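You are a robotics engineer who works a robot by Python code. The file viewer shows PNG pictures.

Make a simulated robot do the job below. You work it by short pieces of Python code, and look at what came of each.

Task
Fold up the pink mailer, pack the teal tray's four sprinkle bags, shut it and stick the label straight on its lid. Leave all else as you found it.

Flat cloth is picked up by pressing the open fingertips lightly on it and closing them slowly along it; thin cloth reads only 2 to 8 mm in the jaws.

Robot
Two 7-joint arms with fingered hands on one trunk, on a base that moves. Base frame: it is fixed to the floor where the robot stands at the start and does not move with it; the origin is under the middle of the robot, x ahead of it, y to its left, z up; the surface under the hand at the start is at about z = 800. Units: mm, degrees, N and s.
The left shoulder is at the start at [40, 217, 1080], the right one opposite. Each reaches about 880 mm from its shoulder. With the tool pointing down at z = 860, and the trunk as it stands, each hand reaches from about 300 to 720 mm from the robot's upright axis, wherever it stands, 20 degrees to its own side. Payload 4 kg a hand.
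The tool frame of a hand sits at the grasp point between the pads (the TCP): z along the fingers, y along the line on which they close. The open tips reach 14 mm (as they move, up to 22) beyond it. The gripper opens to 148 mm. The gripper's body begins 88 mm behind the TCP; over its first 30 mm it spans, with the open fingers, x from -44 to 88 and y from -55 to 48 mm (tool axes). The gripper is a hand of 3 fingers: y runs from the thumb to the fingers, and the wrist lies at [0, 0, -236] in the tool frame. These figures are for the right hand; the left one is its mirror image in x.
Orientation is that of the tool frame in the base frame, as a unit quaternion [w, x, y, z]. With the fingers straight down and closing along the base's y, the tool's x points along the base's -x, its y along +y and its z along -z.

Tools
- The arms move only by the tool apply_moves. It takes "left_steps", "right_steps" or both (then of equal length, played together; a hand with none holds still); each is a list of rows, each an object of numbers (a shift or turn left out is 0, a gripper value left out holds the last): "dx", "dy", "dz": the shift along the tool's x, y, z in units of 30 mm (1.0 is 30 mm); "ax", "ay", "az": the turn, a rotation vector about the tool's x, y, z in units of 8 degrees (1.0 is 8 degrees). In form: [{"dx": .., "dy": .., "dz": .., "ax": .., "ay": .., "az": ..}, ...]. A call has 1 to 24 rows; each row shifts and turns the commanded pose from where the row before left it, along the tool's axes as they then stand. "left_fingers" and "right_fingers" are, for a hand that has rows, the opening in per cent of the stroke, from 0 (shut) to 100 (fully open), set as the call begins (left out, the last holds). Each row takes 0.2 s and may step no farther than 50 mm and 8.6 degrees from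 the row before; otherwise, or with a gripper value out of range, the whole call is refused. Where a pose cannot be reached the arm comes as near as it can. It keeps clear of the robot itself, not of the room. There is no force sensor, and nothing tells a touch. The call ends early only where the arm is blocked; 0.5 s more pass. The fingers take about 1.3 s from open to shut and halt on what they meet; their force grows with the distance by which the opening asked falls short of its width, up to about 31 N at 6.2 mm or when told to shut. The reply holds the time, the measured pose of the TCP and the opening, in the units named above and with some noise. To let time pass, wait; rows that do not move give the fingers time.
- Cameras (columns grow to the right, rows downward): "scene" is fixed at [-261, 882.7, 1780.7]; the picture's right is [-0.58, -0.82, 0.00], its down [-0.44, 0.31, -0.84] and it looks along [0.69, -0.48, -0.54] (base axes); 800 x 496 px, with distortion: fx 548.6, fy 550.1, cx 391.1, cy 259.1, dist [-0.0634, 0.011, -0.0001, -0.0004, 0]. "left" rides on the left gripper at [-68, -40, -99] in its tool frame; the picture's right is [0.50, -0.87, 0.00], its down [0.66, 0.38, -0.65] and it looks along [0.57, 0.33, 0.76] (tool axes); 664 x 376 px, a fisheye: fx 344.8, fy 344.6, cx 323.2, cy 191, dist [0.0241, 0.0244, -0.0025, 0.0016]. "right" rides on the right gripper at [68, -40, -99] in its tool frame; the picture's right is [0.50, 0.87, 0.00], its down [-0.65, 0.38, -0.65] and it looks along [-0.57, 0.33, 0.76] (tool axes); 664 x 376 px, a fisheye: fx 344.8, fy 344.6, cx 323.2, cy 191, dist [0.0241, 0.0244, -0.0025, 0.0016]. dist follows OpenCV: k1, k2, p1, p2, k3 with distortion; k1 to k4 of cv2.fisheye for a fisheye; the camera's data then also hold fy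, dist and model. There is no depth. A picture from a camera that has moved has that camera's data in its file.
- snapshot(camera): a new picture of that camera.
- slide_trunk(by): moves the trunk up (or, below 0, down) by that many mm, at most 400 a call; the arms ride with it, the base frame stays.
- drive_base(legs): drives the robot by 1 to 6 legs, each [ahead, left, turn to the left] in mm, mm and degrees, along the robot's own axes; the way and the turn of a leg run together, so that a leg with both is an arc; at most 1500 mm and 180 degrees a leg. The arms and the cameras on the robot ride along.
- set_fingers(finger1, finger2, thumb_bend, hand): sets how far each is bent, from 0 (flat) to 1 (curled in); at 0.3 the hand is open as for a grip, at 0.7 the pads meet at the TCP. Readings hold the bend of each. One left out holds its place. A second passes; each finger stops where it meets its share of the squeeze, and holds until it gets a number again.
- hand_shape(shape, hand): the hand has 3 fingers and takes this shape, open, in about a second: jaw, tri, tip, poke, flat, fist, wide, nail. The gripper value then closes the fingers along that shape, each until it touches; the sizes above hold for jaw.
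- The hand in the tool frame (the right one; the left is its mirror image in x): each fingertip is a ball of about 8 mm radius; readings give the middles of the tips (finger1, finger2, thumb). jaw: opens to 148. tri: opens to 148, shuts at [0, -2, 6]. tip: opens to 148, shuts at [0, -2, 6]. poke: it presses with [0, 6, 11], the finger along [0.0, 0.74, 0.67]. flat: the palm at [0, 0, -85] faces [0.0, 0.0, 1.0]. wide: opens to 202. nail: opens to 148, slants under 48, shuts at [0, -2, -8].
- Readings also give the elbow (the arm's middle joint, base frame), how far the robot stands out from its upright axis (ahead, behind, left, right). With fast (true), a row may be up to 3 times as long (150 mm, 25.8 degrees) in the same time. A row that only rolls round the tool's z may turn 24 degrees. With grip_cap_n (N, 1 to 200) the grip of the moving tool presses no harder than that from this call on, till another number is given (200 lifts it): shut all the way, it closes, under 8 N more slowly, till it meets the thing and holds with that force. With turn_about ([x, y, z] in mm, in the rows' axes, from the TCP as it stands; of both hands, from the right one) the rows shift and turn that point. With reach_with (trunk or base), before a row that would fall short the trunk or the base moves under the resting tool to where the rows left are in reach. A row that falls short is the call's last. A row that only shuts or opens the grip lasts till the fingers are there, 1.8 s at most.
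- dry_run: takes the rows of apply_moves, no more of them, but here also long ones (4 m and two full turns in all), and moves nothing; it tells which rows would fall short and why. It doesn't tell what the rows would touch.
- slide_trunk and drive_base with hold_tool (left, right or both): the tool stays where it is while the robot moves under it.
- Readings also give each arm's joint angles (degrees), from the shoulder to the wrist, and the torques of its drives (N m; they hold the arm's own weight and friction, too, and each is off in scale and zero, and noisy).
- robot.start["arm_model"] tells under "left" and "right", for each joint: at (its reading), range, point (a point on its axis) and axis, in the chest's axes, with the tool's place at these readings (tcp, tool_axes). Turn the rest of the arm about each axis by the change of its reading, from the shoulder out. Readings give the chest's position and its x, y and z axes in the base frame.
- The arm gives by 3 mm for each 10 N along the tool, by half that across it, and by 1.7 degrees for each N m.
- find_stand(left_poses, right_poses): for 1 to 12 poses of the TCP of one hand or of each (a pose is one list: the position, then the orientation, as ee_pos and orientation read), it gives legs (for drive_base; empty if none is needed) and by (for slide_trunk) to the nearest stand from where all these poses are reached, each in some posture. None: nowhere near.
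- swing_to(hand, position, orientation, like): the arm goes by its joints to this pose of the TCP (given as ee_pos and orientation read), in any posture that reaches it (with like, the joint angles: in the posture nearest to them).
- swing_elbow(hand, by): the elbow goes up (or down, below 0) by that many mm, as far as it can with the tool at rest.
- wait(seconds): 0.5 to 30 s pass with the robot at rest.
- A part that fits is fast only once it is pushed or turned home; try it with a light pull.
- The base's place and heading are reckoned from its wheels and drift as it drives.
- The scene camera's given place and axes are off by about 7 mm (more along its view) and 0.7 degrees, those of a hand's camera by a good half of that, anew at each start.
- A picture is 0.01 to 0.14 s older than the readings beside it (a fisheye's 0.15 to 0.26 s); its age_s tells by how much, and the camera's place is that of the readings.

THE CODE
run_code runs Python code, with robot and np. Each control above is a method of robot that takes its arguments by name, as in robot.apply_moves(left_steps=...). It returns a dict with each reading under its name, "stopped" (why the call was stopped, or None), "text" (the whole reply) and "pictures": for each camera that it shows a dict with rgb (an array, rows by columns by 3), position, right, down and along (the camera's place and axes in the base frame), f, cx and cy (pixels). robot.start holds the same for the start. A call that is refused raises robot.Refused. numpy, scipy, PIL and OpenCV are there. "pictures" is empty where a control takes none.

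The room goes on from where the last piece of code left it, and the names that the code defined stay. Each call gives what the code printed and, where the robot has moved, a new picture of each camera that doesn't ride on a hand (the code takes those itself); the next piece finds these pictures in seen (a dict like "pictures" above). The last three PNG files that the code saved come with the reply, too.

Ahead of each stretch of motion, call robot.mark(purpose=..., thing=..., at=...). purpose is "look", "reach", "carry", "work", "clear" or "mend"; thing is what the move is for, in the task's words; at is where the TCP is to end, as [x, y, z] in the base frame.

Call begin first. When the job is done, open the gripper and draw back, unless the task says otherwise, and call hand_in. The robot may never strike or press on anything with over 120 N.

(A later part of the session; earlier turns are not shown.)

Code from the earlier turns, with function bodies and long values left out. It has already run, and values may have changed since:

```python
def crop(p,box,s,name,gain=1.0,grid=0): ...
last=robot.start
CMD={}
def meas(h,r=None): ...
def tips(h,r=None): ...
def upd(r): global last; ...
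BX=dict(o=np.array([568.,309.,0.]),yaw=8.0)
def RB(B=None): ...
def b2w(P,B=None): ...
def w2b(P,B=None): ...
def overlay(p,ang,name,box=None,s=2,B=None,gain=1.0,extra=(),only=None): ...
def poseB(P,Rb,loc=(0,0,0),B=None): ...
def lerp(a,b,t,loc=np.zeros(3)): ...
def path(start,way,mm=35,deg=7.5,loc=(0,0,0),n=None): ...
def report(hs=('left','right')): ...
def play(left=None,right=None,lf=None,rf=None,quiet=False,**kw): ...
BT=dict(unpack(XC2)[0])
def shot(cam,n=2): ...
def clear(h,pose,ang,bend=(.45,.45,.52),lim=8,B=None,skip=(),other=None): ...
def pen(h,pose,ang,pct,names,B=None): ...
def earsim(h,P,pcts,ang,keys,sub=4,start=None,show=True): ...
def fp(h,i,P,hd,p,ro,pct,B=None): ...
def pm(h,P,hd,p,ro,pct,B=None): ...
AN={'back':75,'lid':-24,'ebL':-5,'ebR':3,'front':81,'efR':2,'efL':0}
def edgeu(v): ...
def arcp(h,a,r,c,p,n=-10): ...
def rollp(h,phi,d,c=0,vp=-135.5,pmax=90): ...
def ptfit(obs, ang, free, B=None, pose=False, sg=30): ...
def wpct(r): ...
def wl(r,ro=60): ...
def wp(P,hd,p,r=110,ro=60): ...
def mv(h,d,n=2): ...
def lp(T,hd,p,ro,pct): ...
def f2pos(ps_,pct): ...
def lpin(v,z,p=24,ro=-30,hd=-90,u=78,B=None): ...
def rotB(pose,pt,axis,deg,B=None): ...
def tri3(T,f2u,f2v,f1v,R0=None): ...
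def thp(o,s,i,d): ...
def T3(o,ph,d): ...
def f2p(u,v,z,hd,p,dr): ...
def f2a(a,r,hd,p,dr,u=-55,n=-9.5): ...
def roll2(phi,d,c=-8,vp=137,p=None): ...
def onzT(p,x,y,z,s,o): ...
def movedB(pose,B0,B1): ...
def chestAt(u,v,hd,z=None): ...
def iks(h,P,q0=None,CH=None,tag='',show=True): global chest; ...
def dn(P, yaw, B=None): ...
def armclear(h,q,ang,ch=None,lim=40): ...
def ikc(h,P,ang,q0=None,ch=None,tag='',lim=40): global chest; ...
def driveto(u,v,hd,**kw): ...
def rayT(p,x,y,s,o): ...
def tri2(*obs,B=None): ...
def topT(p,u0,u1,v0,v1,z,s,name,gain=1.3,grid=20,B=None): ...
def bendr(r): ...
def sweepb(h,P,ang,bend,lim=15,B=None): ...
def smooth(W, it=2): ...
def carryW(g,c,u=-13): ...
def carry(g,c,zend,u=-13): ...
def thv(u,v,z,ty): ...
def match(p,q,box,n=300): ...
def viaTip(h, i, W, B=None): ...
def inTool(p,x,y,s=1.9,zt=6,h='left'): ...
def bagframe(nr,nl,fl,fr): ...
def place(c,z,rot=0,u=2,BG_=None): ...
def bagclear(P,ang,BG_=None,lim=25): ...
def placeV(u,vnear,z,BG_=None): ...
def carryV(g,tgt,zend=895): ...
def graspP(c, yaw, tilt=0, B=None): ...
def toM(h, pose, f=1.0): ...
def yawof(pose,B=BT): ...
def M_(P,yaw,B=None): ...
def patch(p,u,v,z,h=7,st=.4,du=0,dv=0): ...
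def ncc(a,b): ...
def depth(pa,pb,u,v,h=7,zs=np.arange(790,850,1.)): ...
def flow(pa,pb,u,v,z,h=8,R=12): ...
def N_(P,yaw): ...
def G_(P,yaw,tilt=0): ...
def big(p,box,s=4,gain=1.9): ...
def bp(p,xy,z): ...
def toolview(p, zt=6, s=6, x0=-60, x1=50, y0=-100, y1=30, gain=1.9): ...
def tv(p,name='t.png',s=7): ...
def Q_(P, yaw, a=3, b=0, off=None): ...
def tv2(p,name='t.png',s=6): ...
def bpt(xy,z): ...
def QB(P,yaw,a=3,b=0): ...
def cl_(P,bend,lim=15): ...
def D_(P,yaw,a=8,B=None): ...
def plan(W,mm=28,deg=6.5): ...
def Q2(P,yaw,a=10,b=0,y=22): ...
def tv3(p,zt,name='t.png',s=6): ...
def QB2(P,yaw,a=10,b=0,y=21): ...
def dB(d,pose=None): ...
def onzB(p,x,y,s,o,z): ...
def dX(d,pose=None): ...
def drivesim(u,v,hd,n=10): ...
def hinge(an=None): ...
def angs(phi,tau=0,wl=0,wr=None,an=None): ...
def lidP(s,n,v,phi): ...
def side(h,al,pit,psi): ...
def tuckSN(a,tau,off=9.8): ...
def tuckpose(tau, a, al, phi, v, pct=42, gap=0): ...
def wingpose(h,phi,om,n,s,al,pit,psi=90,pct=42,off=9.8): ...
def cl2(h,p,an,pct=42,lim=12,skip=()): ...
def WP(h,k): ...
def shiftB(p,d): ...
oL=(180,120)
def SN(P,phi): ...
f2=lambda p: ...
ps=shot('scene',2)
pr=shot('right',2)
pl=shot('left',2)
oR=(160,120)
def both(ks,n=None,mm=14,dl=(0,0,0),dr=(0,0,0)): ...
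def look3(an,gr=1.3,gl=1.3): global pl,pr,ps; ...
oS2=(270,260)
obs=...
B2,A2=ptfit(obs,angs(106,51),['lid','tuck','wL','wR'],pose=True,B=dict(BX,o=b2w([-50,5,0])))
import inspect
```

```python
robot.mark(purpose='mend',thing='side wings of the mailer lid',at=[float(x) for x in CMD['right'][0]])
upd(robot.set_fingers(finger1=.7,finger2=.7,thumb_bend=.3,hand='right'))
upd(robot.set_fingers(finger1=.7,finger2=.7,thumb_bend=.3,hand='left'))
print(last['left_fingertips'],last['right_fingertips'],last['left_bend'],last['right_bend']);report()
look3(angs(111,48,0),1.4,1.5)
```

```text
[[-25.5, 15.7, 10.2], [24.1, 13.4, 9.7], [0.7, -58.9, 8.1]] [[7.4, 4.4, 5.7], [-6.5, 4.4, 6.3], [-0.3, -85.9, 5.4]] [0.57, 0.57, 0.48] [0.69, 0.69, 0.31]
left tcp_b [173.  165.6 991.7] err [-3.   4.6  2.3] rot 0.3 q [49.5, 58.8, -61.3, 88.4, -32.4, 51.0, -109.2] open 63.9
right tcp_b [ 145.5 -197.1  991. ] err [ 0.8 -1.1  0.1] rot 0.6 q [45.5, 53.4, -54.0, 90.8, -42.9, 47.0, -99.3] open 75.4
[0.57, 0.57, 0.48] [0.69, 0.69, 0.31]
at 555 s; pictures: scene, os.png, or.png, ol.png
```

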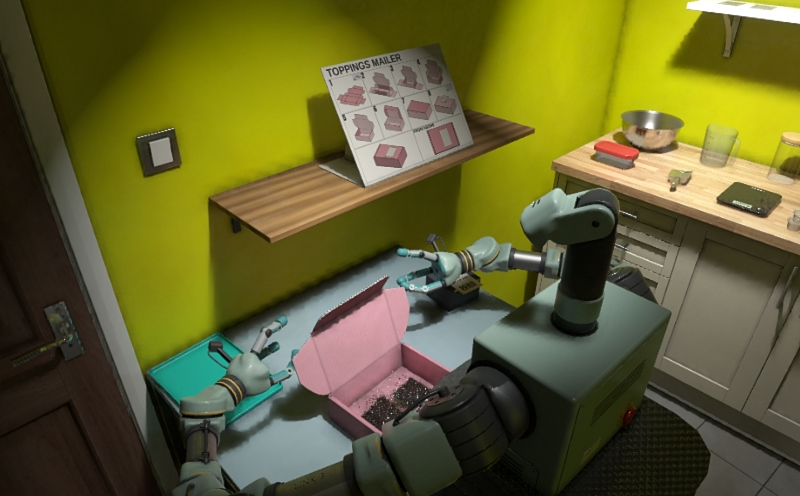

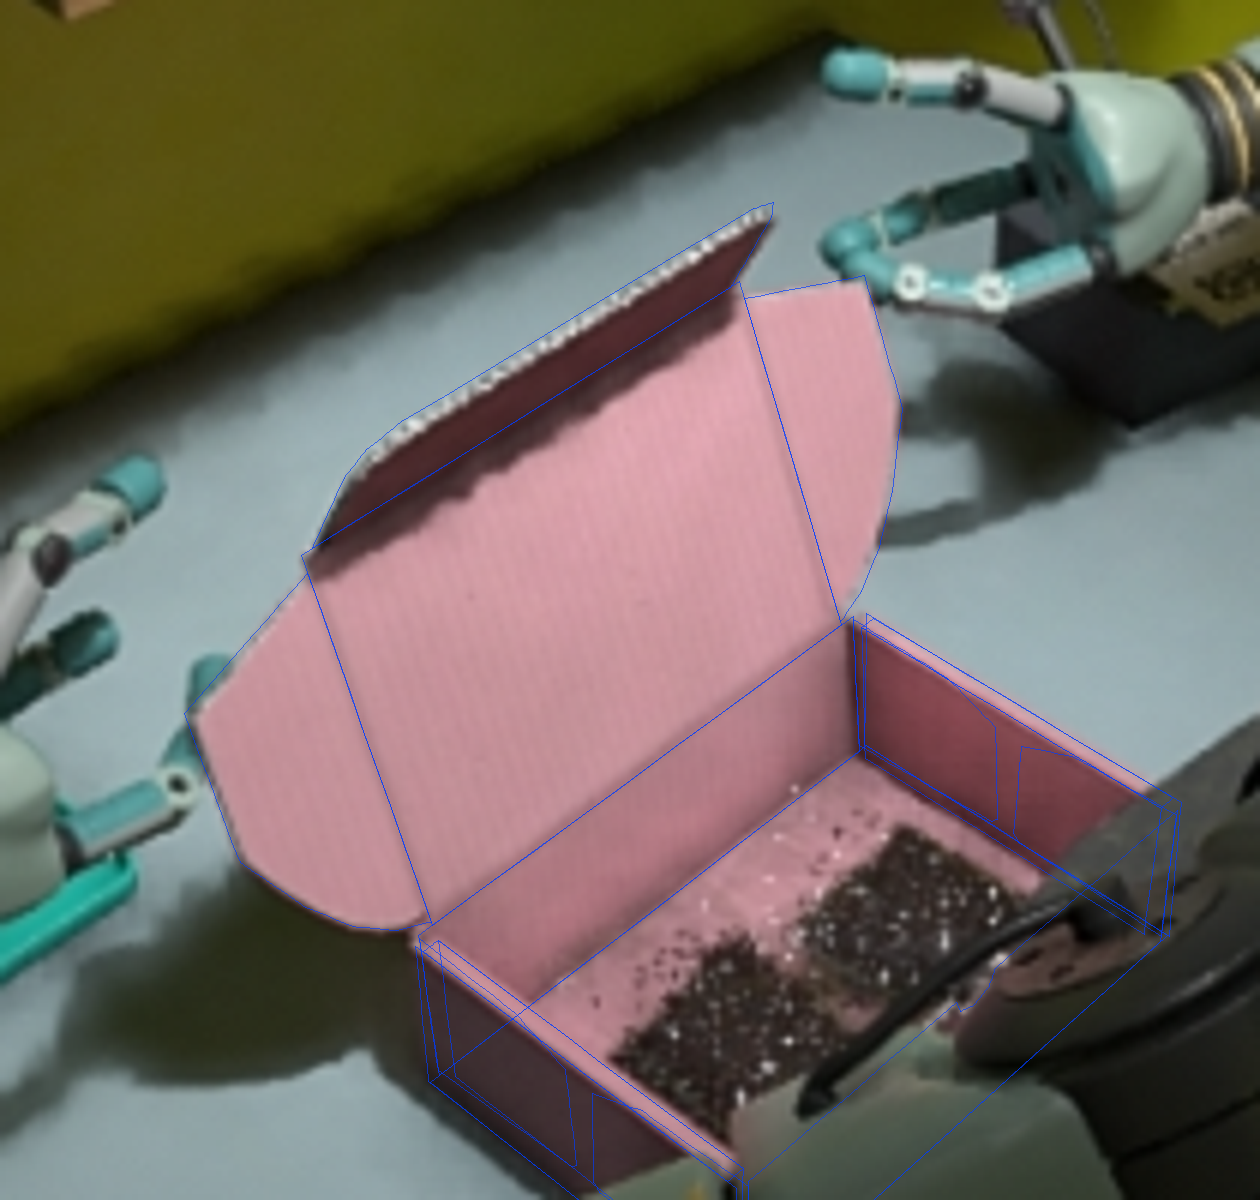

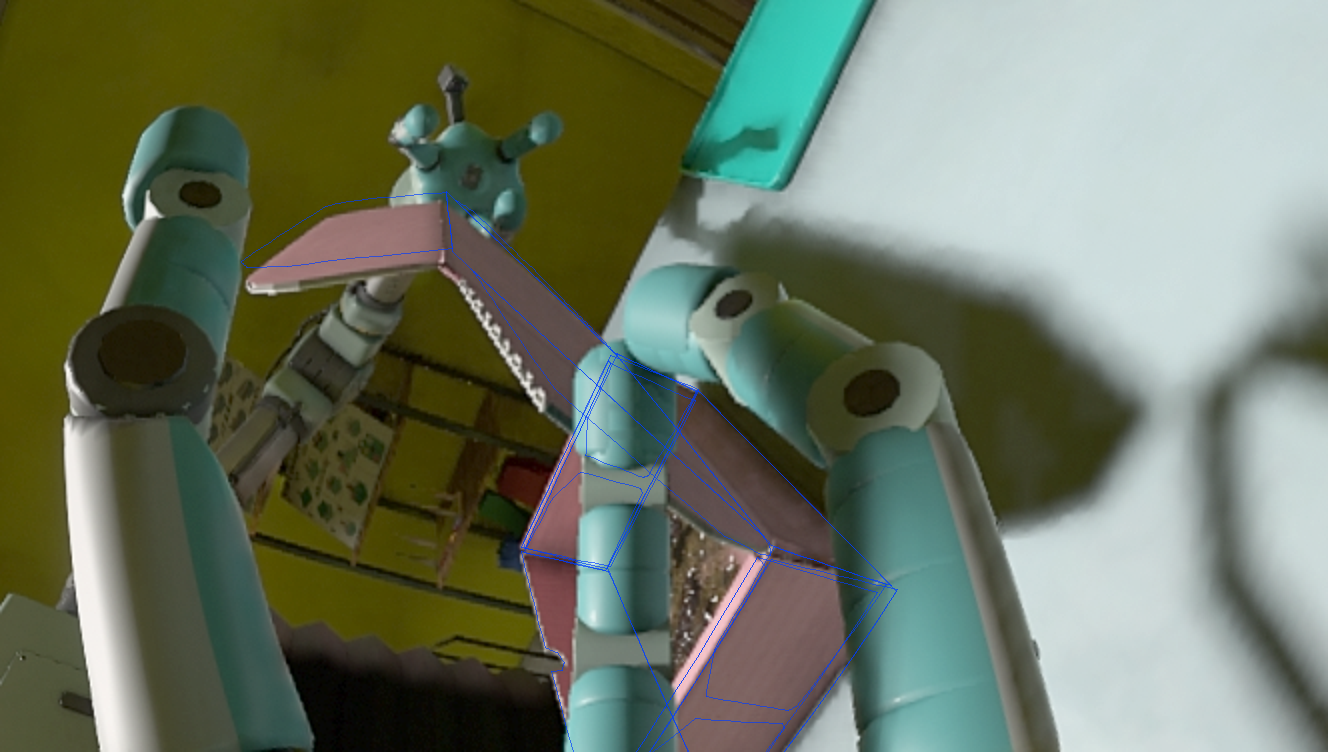

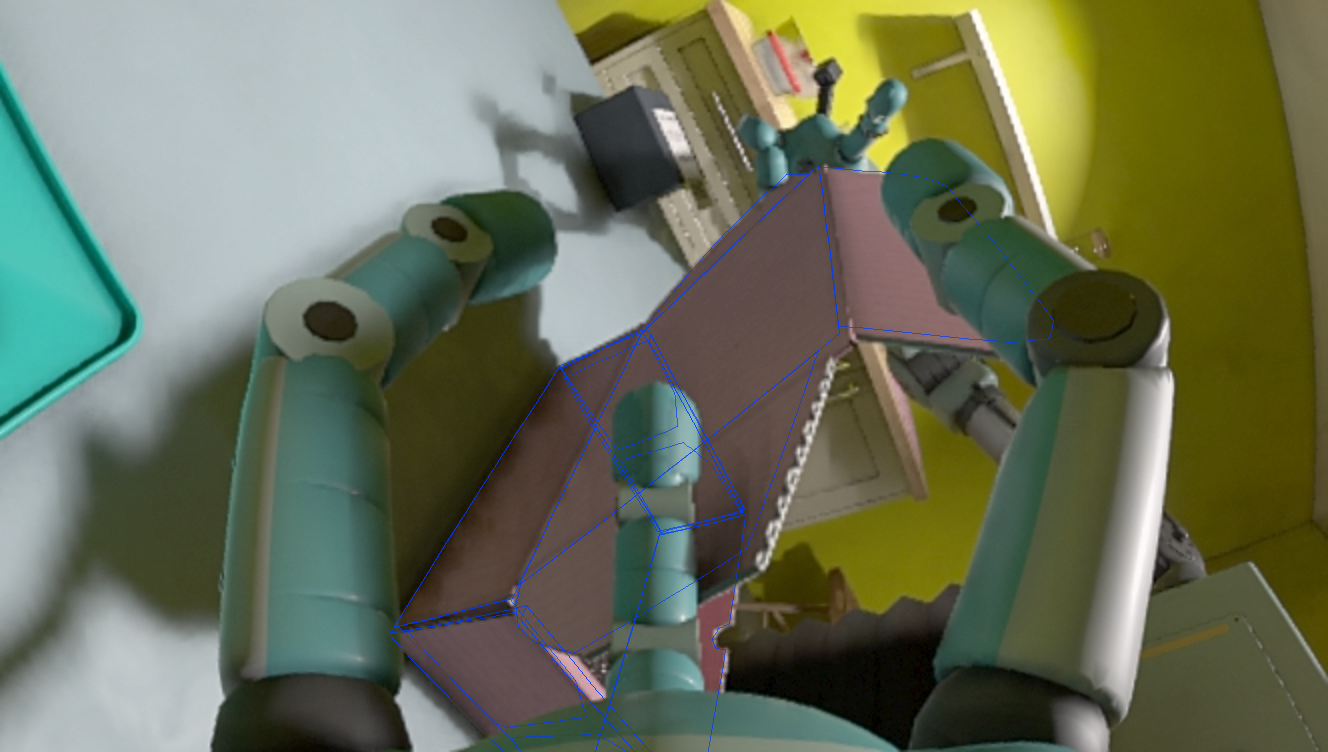

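```python
r_=robot.snapshot(camera='left');print(r_.keys());print(r_.get('left_bend'),r_.get('left_fingertips'),r_.get('time_s'))
pl=shot('left',2);overlay(pl,angs(110,48,0),'ol.png',(0,0,664,376),2,gain=1.5)
```

```text
dict_keys(['stopped', 'text', 'taken', 'pictures'])
None None None
at 555 s; pictures: ol.png
```

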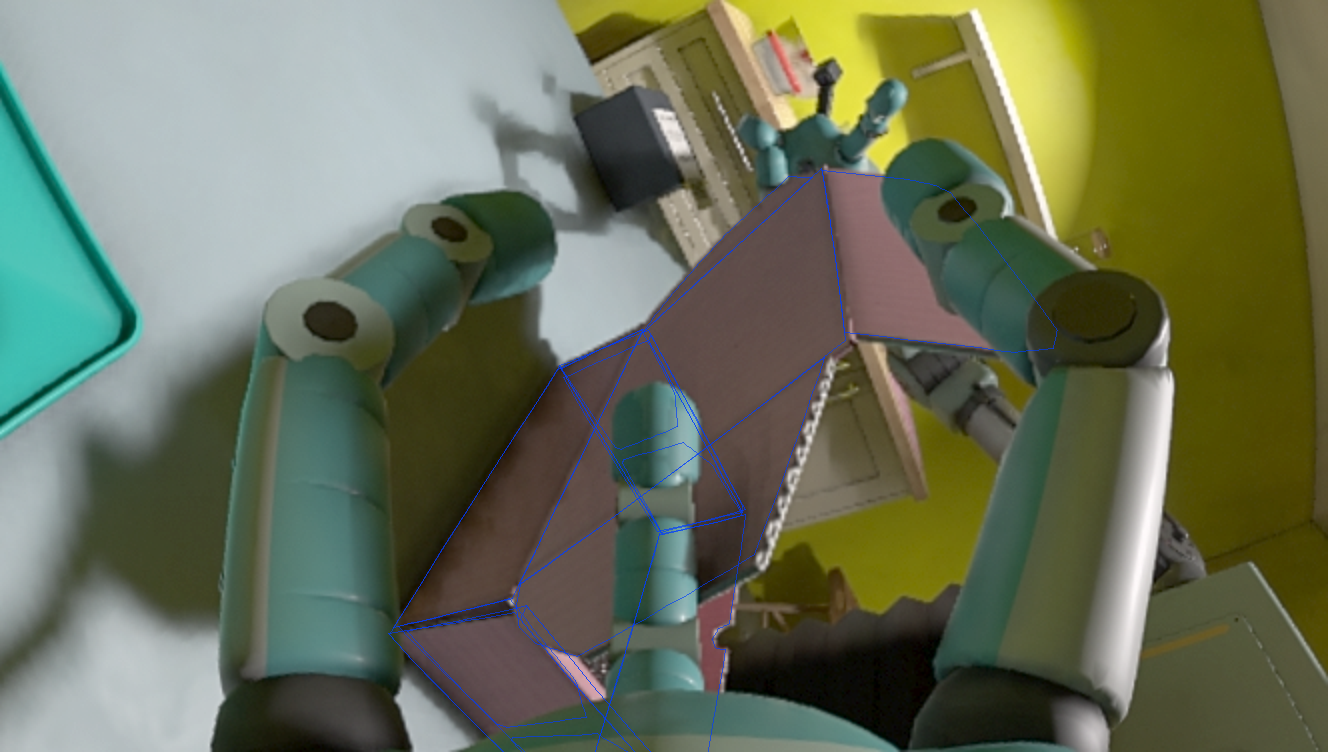

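```python
src10='''
GB=(.7,.7,.3)
def gpose(h,phi,om,al,pit,psi,s=112,B=None,gap=0,dn=0,dz=0):
    # the wing's outer edge in the groove between the two shut fingers; later the rear finger on the wing's back
    sg=1 if h=='left' else -1;o=np.radians(om);a=np.radians(al);be=om-al
    E=np.array([113+64*np.cos(o),64*np.sin(o)])  # (|v|, n)
    if be<=43:
        out=np.array([np.cos(a),np.sin(a)]);rear=np.array([np.sin(a),-np.cos(a)]);C=E+6.4*out+7*rear
    else:
        nw=64-9.5*np.radians(be-43);C=np.array([113+nw*np.cos(o)+9.5*np.sin(o),nw*np.sin(o)-9.5*np.cos(o)])
    P=lidP(s,C[1]+dn,sg*(C[0]+gap),phi)+[0,0,dz]
    return poseB(P,side(h,al,pit,psi),np.array([-7.*sg,4.4,6]),B)
def Bmix(t,Ba,Bb): return dict(o=np.array(Ba['o'])*(1-t)+np.array(Bb['o'])*t,yaw=Ba['yaw']*(1-t)+Bb['yaw']*t,z=Ba['z'])
'''
open('lib10.py','w').write(src10);exec(src10)
BA=dict(BX);BN=dict(o=b2w([-46,52,0],BT),yaw=BT['yaw']-.5,z=BX['z']);print(BA,BN)
# phi, om, al, pit, psi, box shift fraction
GK=[(111,0,8,3,70,0),(111,14,8,3,70,.06),(111,30,8,3,70,.28),(112,45,8,3,70,.6),(112,60,8,3,70,.9),(108,72,8,3,70,1),(98,83,8,2,70,1),(86,92,8,2,68,1),(74,96,8,2,65,1),(66,97,8,3,62,1),(55,97,8,8,60,1),(45,97,8,20,58,1),(34,96,6,33,57,1)]
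for h in('left','right'):
    P=[]
    for k in GK:
        B=Bmix(k[5],BA,BN);p=gpose(h,*k[:5],B=B);P.append(p)
        print(h,k[:2],w2b(p[0],BT).round(),clear(h,p,angs(k[0],48,k[1]),GB,lim=7,B=B))
    ikc(h,path(P[0],P[1:]),AN)
```

```text
{'o': array([464.2, 356.2,   0. ]), 'yaw': np.float64(12.150108771262168), 'z': np.float64(800.8001782373668)} {'o': array([513.9, 358.6,   0. ]), 'yaw': np.float64(8.209295073018867), 'z': np.float64(800.8001782373668)}
left (111, 0) [ 17. 253. 982.] {'f12~wL': 6, 'f1T~wL': 0, 'f22~wL': 6, 'f2T~wL': 0}
left (111, 14) [  7. 250. 988.] {'f12~wL': 6, 'f1T~wL': 0, 'f22~wL': 6, 'f2T~wL': 0}
left (111, 30) [  5. 240. 994.] {'f12~wL': 6, 'f1T~wL': 0, 'f22~wL': 6, 'f2T~wL': 0}
left (112, 45) [ 15. 226. 999.] {'f12~wL': 6, 'f1T~wL': 0, 'f22~wL': 6, 'f2T~wL': 0}
left (112, 60) [  24.  210. 1002.] {'f12~wL': 6, 'f1T~wL': 0, 'f22~wL': 6, 'f2T~wL': 0}
left (108, 72) [  17.  197. 1003.] {'f12~wL': 6, 'f1T~wL': 0, 'f22~wL': 7, 'f2T~wL': 1}
left (98, 83) [ -7. 186. 999.] {'f12~wL': 6, 'f1T~wL': 0, 'f2T~wL': 1}
left (86, 92) [-31. 177. 988.] {'f12~wL': 5, 'f1T~wL': 0, 'f22~wL': 7, 'f2T~wL': 1}
left (74, 96) [-52. 174. 972.] {'f12~wL': 5, 'f1T~wL': 0, 'f22~wL': 6, 'f2T~wL': 0}
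left (66, 97) [-63. 173. 960.] {'f12~wL': 5, 'f1T~wL': 0, 'f22~wL': 5, 'f2T~wL': -1}
left (55, 97) [-76. 172. 940.] {'th2~lid': 7, 'f12~wL': 5, 'f1T~wL': 0, 'f22~wL': 2, 'f2T~wL': -1}
left (45, 97) [-84. 170. 921.] {'f12~wL': 6, 'f1T~wL': 0, 'f22~wL': 0, 'f2T~wL': -3}
left (34, 96) [-89. 170. 898.] {'f12~wL': 6, 'f1T~wL': 0, 'f22~wL': -2, 'f2T~wL': -5, 'f12~oL': 3, 'f12~sL': 3, 'f1T~sL': 6, 'f12~iL': 5, 'f1T~iL': 6}
 left 10 worst 0.0 marg 26 q4 89..118 [ 62.  65. -88. 118. -72.  36. -36.] elb [-149.  527. 1107.] {}
right (111, 0) [  40. -124.  982.] {'f12~wR': 6, 'f1T~wR': 0, 'f22~wR': 6, 'f2T~wR': 0}
right (111, 14) [  28. -124.  988.] {'f12~wR': 6, 'f1T~wR': 0, 'f22~wR': 6, 'f2T~wR': 0}
right (111, 30) [  20. -121.  994.] {'f12~wR': 6, 'f1T~wR': 0, 'f22~wR': 6, 'f2T~wR': 0}
right (112, 45) [  22. -115.  999.] {'f12~wR': 6, 'f1T~wR': 0, 'f22~wR': 6, 'f2T~wR': 0}
right (112, 60) [  24. -105. 1002.] {'f12~wR': 6, 'f1T~wR': 0, 'f22~wR': 6, 'f2T~wR': 0}
right (108, 72) [  14.  -94. 1003.] {'f12~wR': 6, 'f1T~wR': 0, 'f22~wR': 7, 'f2T~wR': 1}
right (98, 83) [ -9. -83. 999.] {'f12~wR': 6, 'f1T~wR': 0, 'f2T~wR': 1}
right (86, 92) [-33. -74. 988.] {'f12~wR': 5, 'f1T~wR': 0, 'f22~wR': 7, 'f2T~wR': 1}
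right (74, 96) [-54. -70. 972.] {'f12~wR': 5, 'f1T~wR': 0, 'f22~wR': 6, 'f2T~wR': 0}
right (66, 97) [-65. -68. 960.] {'f12~wR': 5, 'f1T~wR': 0, 'f22~wR': 5, 'f2T~wR': -1}
right (55, 97) [-78. -68. 940.] {'th2~lid': 7, 'f12~wR': 5, 'f1T~wR': 0, 'f22~wR': 2, 'f2T~wR': -1}
right (45, 97) [-86. -66. 921.] {'f12~wR': 6, 'f1T~wR': 0, 'f22~wR': 0, 'f2T~wR': -3}
right (34, 96) [-91. -65. 898.] {'f12~wR': 6, 'f1T~wR': 0, 'f22~wR': -2, 'f2T~wR': -5, 'f12~oR': 3, 'f12~sR': 3, 'f1T~sR': 6, 'f12~iR': 5, 'f1T~iR': 6}
 right 9 worst 0.0 marg 27 q4 86..117 [ 63.  59. -87. 117. -78.  37. -29.] elb [-215. -522. 1093.] {}
at 555 s; pictures: none, as the robot has not moved
```

```python
SO={h:gpose(h,111,0,8,3,70,B=BA,gap=12) for h in('left','right')}
W={}
for h,sg in(('left',1),('right',-1)):
    c=CMD[h];print(h,w2b(c[0]),w2b(SO[h][0]))
    m1=lerp(c,SO[h],.25);m2=lerp(c,SO[h],.65)
    m1=shiftB(m1,[2,sg*(200-abs(w2b(m1[0])[1])),0]);m2=shiftB(m2,[0,sg*(207-abs(w2b(m2[0])[1])),0])
    W[h]=path(c,smooth([c,m1,m2,SO[h]])[1:],n=5)
    for p in W[h]:print(w2b(p[0]).round(),clear(h,p,angs(111,48),GB,lim=12),clear(h,p,angs(111,48),(.57,.57,.48),lim=8) if h=='left' else '')
```

```text
left [176.  161.  989.4] [124.5 201.2 982.4]
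[170. 182. 988.] {'f21~wL': 11, 'f22~wL': 11} {'f21~wL': 7, 'f22~wL': 0}
[160. 200. 987.] {} {'f22~wL': 7, 'f2T~wL': 6}
[148. 205. 986.] {} {}
[136. 205. 984.] {'f2T~wL': 12} {}
[124. 201. 982.] {'f1T~wL': 11, 'f2T~wL': 10} {}
right [ 144.8 -196.   990.9] [ 124.5 -201.2  982.4]
[ 142. -199.  989.] {'f22~wR': 7, 'f2T~wR': 8} 
[ 138. -203.  987.] {'f22~wR': 11, 'f2T~wR': 10} 
[ 133. -205.  986.] {'f2T~wR': 12} 
[ 129. -204.  984.] {'f2T~wR': 12} 
[ 124. -201.  982.] {'f1T~wR': 11, 'f2T~wR': 10}
at 555 s; pictures: none, as the robot has not moved
```

```python
robot.mark(purpose='reach',thing='edges of the lid wings',at=[float(x) for x in SO['right'][0]])
ok=play(left=W['left'],right=W['right'],grip_cap_n=200)
print(last['left_fingertips'],last['right_fingertips'],last['left_bend'],last['right_bend'])
if last['left_bend'][0]<.67:
    upd(robot.set_fingers(finger1=.7,finger2=.7,thumb_bend=.3,hand='left'));print(last['left_fingertips'],last['left_bend'])
look3(angs(111,48,0),1.4,1.5)
```

```text
left tcp_b [122.1 205.3 986.6] err [-2.3  4.1  4.2] rot 0.2 q [46.9, 64.5, -63.2, 87.4, -29.7, 66.3, -102.5] open 74.7
right tcp_b [ 126.8 -201.5  981.6] err [ 2.4 -0.3 -0.8] rot 0.4 q [52.9, 48.5, -61.1, 73.9, -45.1, 78.0, -98.4] open 75.3
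[[-7.8, 4.2, 5.3], [7.5, 3.9, 7.0], [0.2, -85.5, 5.9]] [[7.4, 4.4, 5.7], [-6.5, 4.4, 6.3], [-0.3, -85.9, 5.4]] [0.7, 0.7, 0.31] [0.69, 0.69, 0.31]
[0.7, 0.7, 0.31] [0.69, 0.69, 0.31]
at 557 s; pictures: scene, os.png, or.png, ol.png
```

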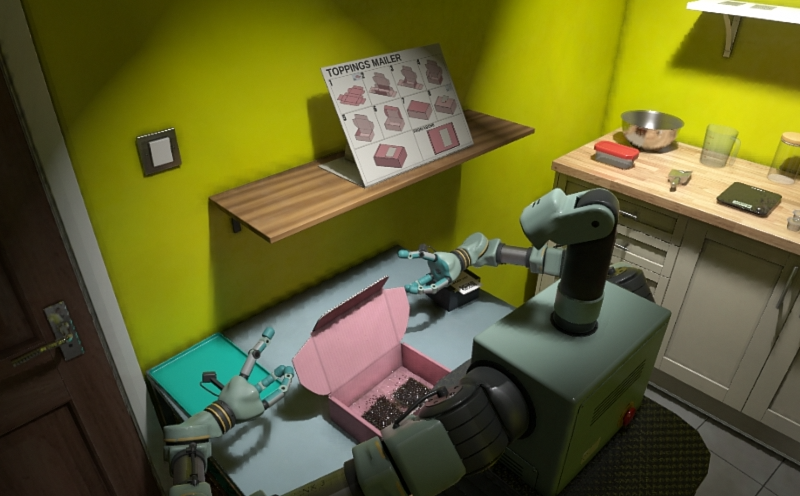

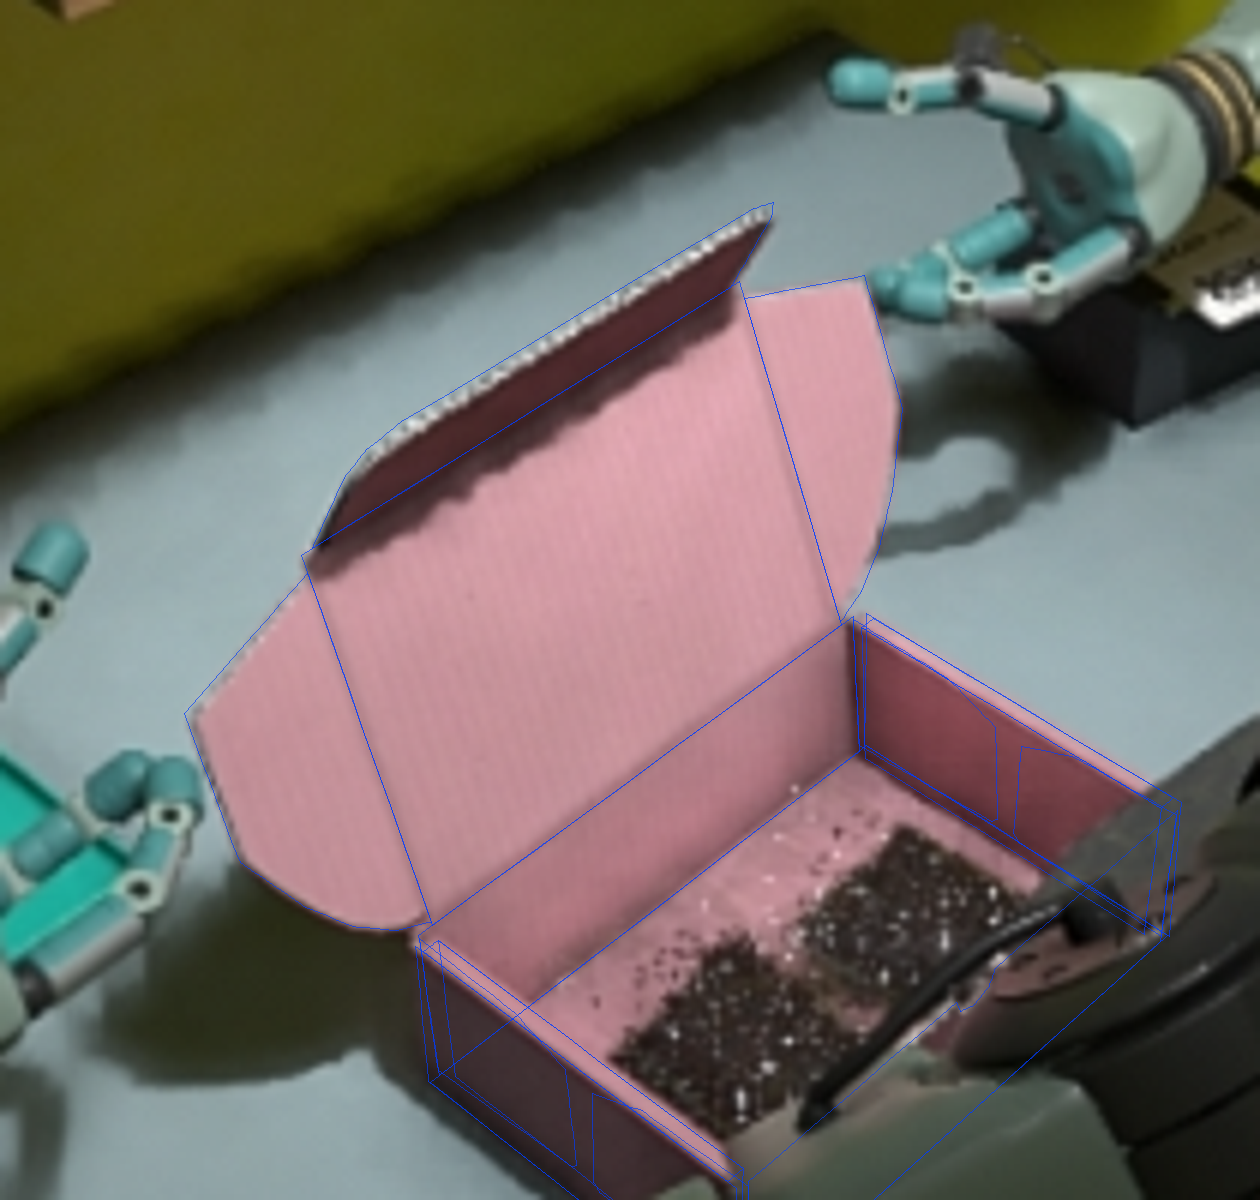

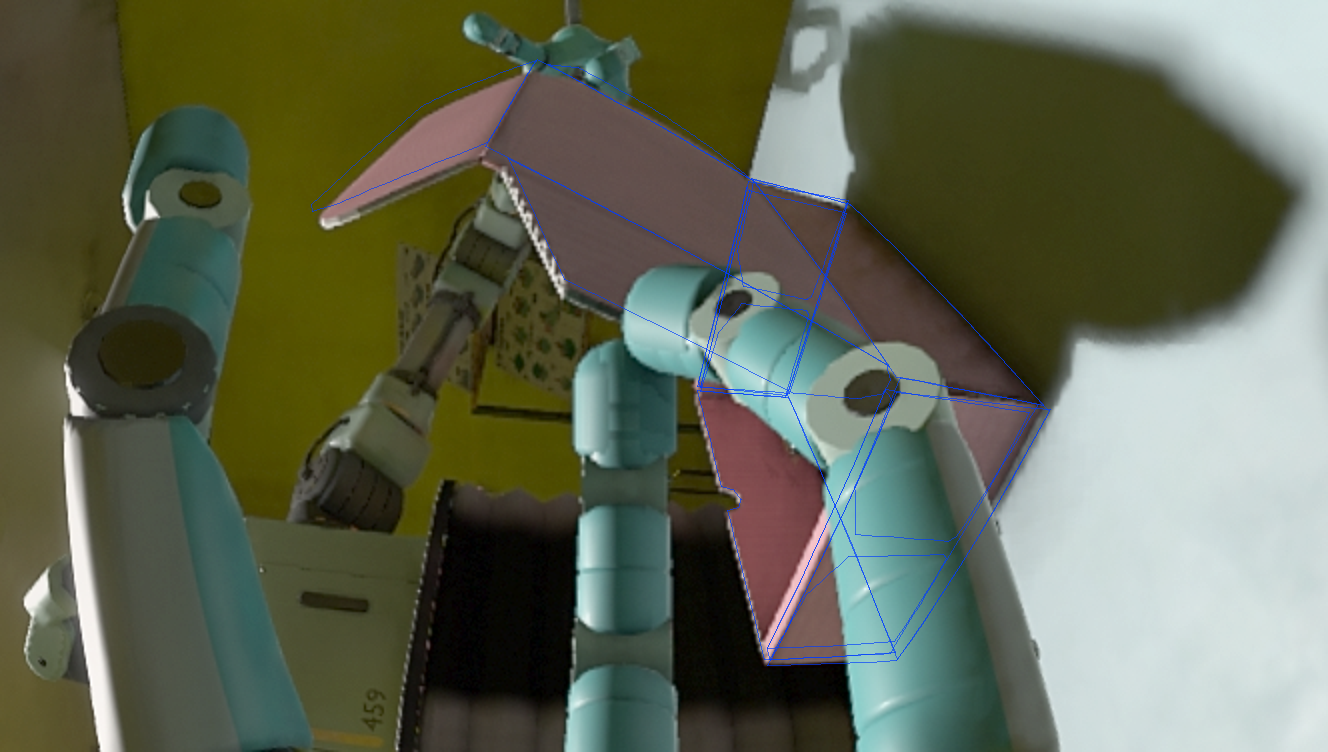

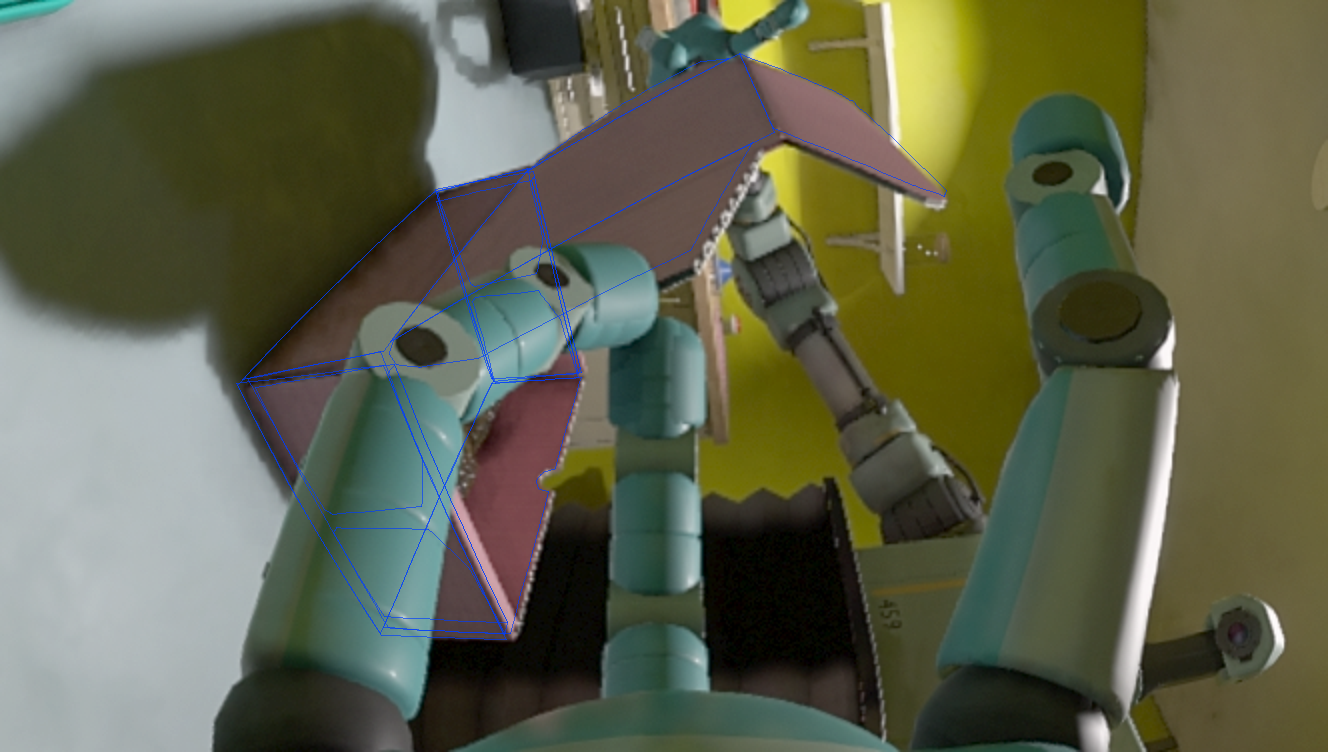

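```python
def tipmarks(h):
    T=tips(h);p,R=meas(h);g=(T[0]+T[1])/2
    return [T[0],T[1],g+R[:,2]*6.4,g+R[:,2]*18.4]
overlay(pl,angs(110.3,48,0),'ol.png',(270,60,420,210),8,gain=1.6,extra=tipmarks('left'),only=['wL','lid'])
overlay(pr,angs(110.3,48,0),'or.png',(220,60,370,210),8,gain=1.6,extra=tipmarks('right'),only=['wR','lid'])
for h in('left','right'):print(h,[SN(t,110.3).round(1) for t in w2b(np.array(tipmarks(h)))])
```

```text
left [array([115.3,  -4.4, 201.2]), array([115.5,  10.5, 197.3]), array([115.4,   2.1, 193. ]), array([115.3,   0.3, 181.1])]
right [array([ 112. ,  -10.3, -197. ]), array([ 111.9,    3.4, -194.3]), array([ 111.9,   -4.4, -189.3]), array([ 111.9,   -6.3, -177.4])]
at 557 s; pictures: ol.png, or.png
```

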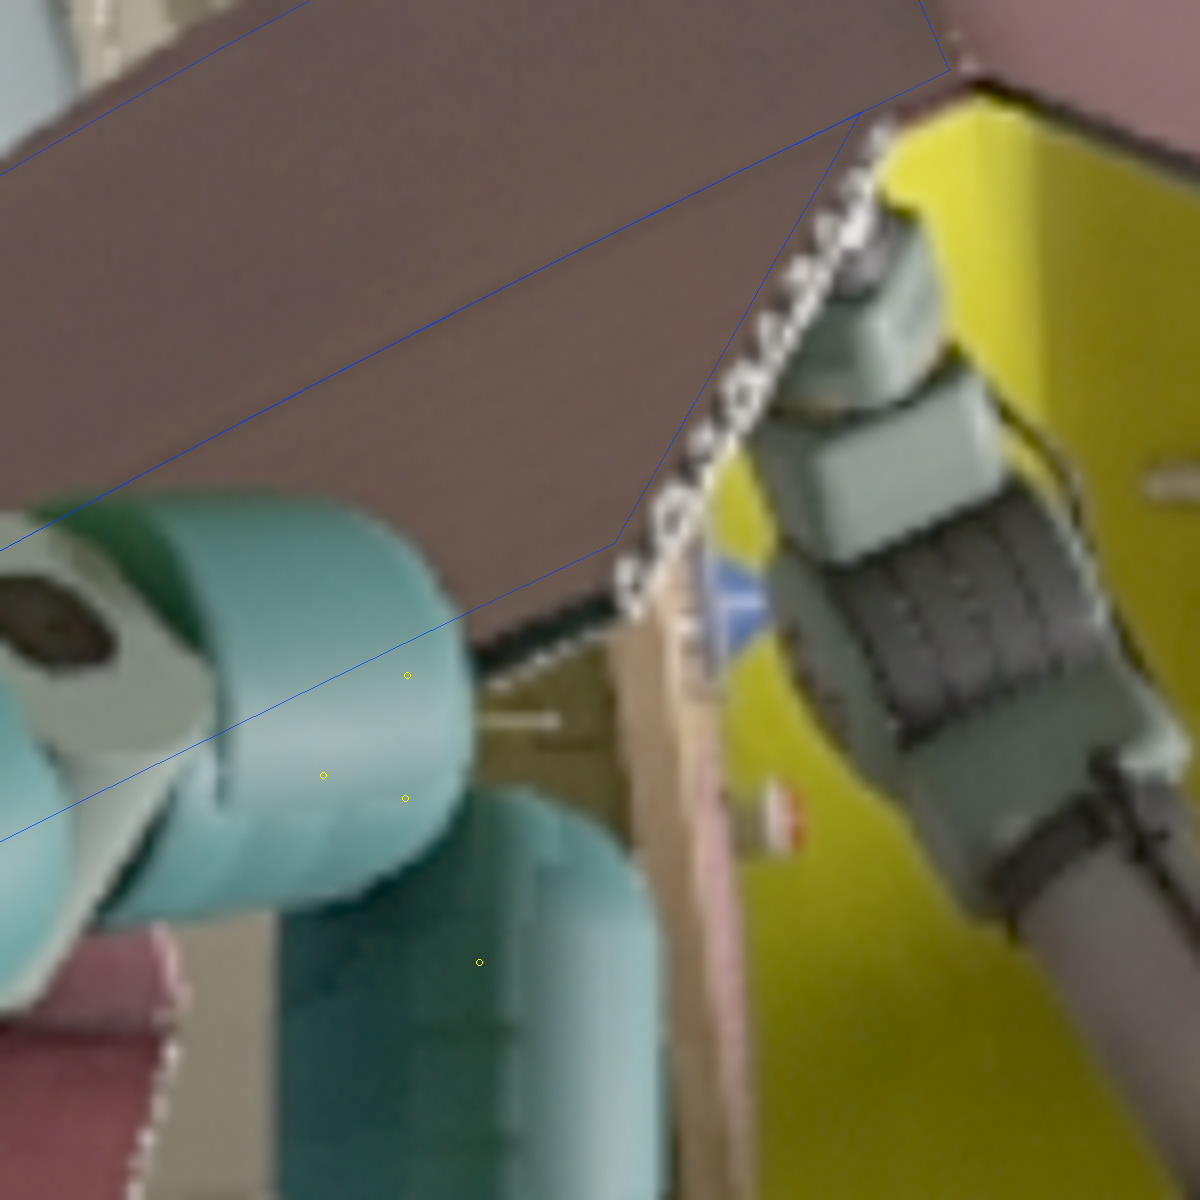

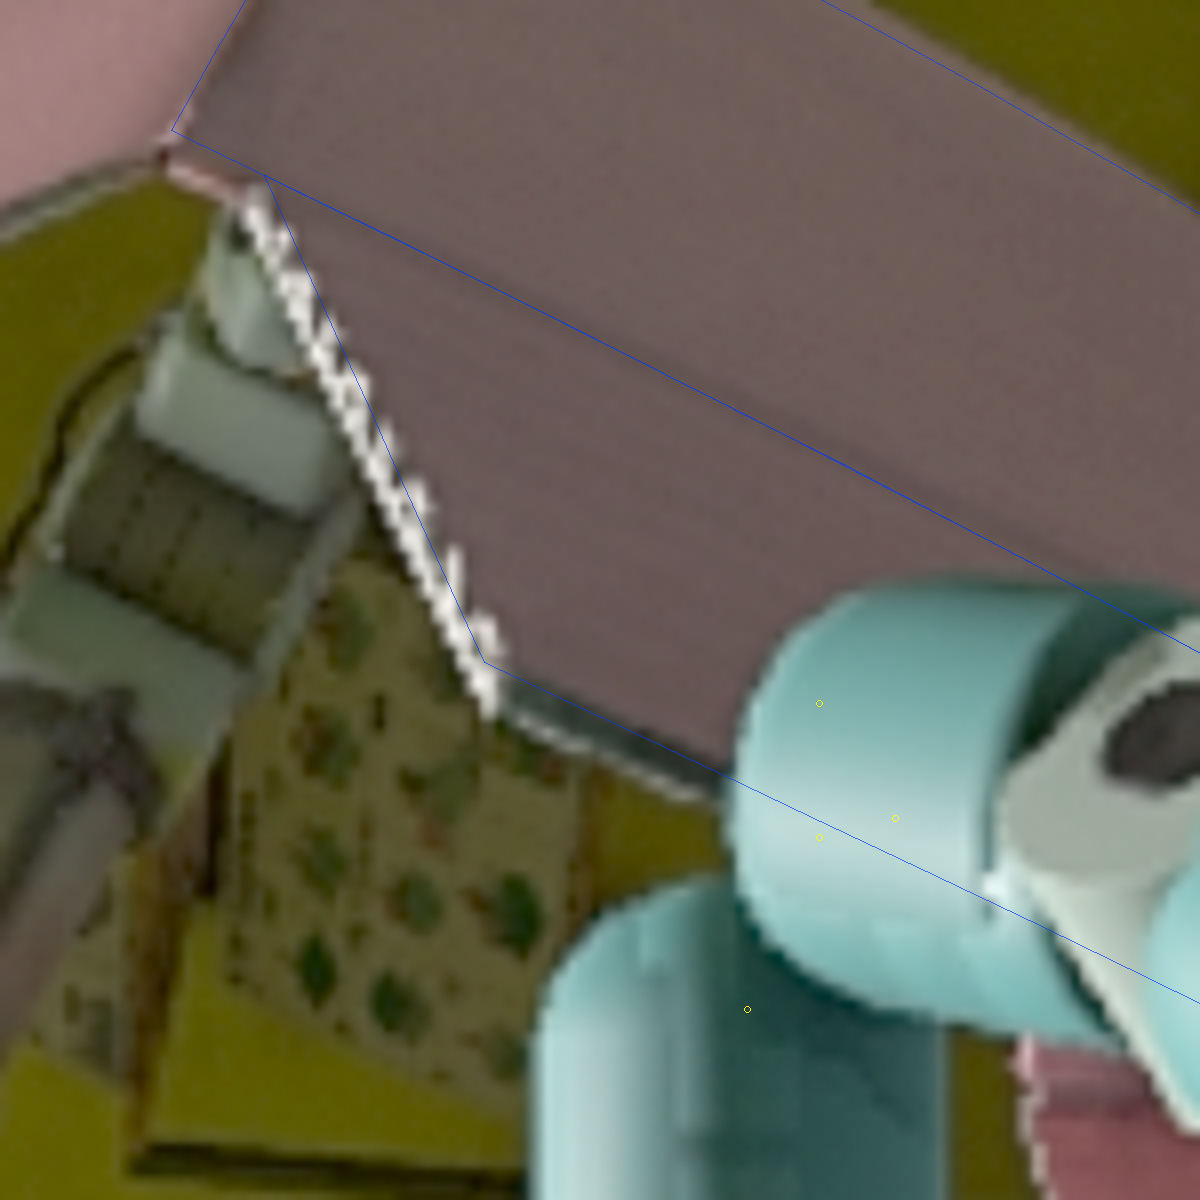

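```python
OFF={'left':np.array([1.3,-4,-3.5]),'right':np.array([-2.4,.3,.8])}
def GP(h,k,**kw):
    B=Bmix(k[5],BA,BN);p=gpose(h,*k[:5],B=B,**kw);return (p[0]+RB(B)@OFF[h],p[1])
seq=[((109.5,0,8,3,70,0),dict(gap=5,dn=1.5)),((109.5,0,8,3,70,0),dict(gap=0,dn=1.5)),((109.5,8,8,3,70,.03),dict(gap=-1.5)),((109.5,15,8,3,70,.08),dict(gap=-2)),((110,22,8,3,70,.16),dict(gap=-2)),((110.5,30,8,3,70,.28),dict(gap=-2))]
L_=[GP('left',k,**kw) for k,kw in seq];R_=[GP('right',k,**kw) for k,kw in seq]
for a,b in zip(L_,R_):print(w2b(a[0]).round(1),w2b(b[0]).round(1))
robot.mark(purpose='work',thing='side wings of the mailer lid',at=[float(x) for x in R_[-1][0]])
ok=play(left=L_,right=R_)
BX.update(Bmix(.28,BA,BN))
look3(angs(110.5,48,30),1.4,1.5)
```

```text
[121.7 190.2 980.6] [ 118.  -193.9  984.9]
[121.7 185.2 980.6] [ 118.  -188.9  984.9]
[116.5 182.6 983. ] [ 112.1 -187.2  987.3]
[112.4 179.8 985.6] [ 106.7 -185.9  989.9]
[111.3 176.1 987.9] [ 103.6 -184.6  992.2]
[112.  170.5 990.5] [ 101.5 -182.3  994.8]
left tcp_b [108.9 173.5 994.3] err [-3.1  3.   3.8] rot 0.4 q [48.2, 64.3, -65.1, 93.6, -28.1, 59.3, -99.3] open 75.8
right tcp_b [ 102.8 -184.8  995.5] err [ 1.3 -2.5  0.7] rot 0.7 q [50.2, 52.4, -59.5, 85.5, -42.7, 67.8, -91.8] open 74.2
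[0.69, 0.7, 0.31] [0.69, 0.69, 0.31]
at 559 s; pictures: scene, os.png, or.png, ol.png
```

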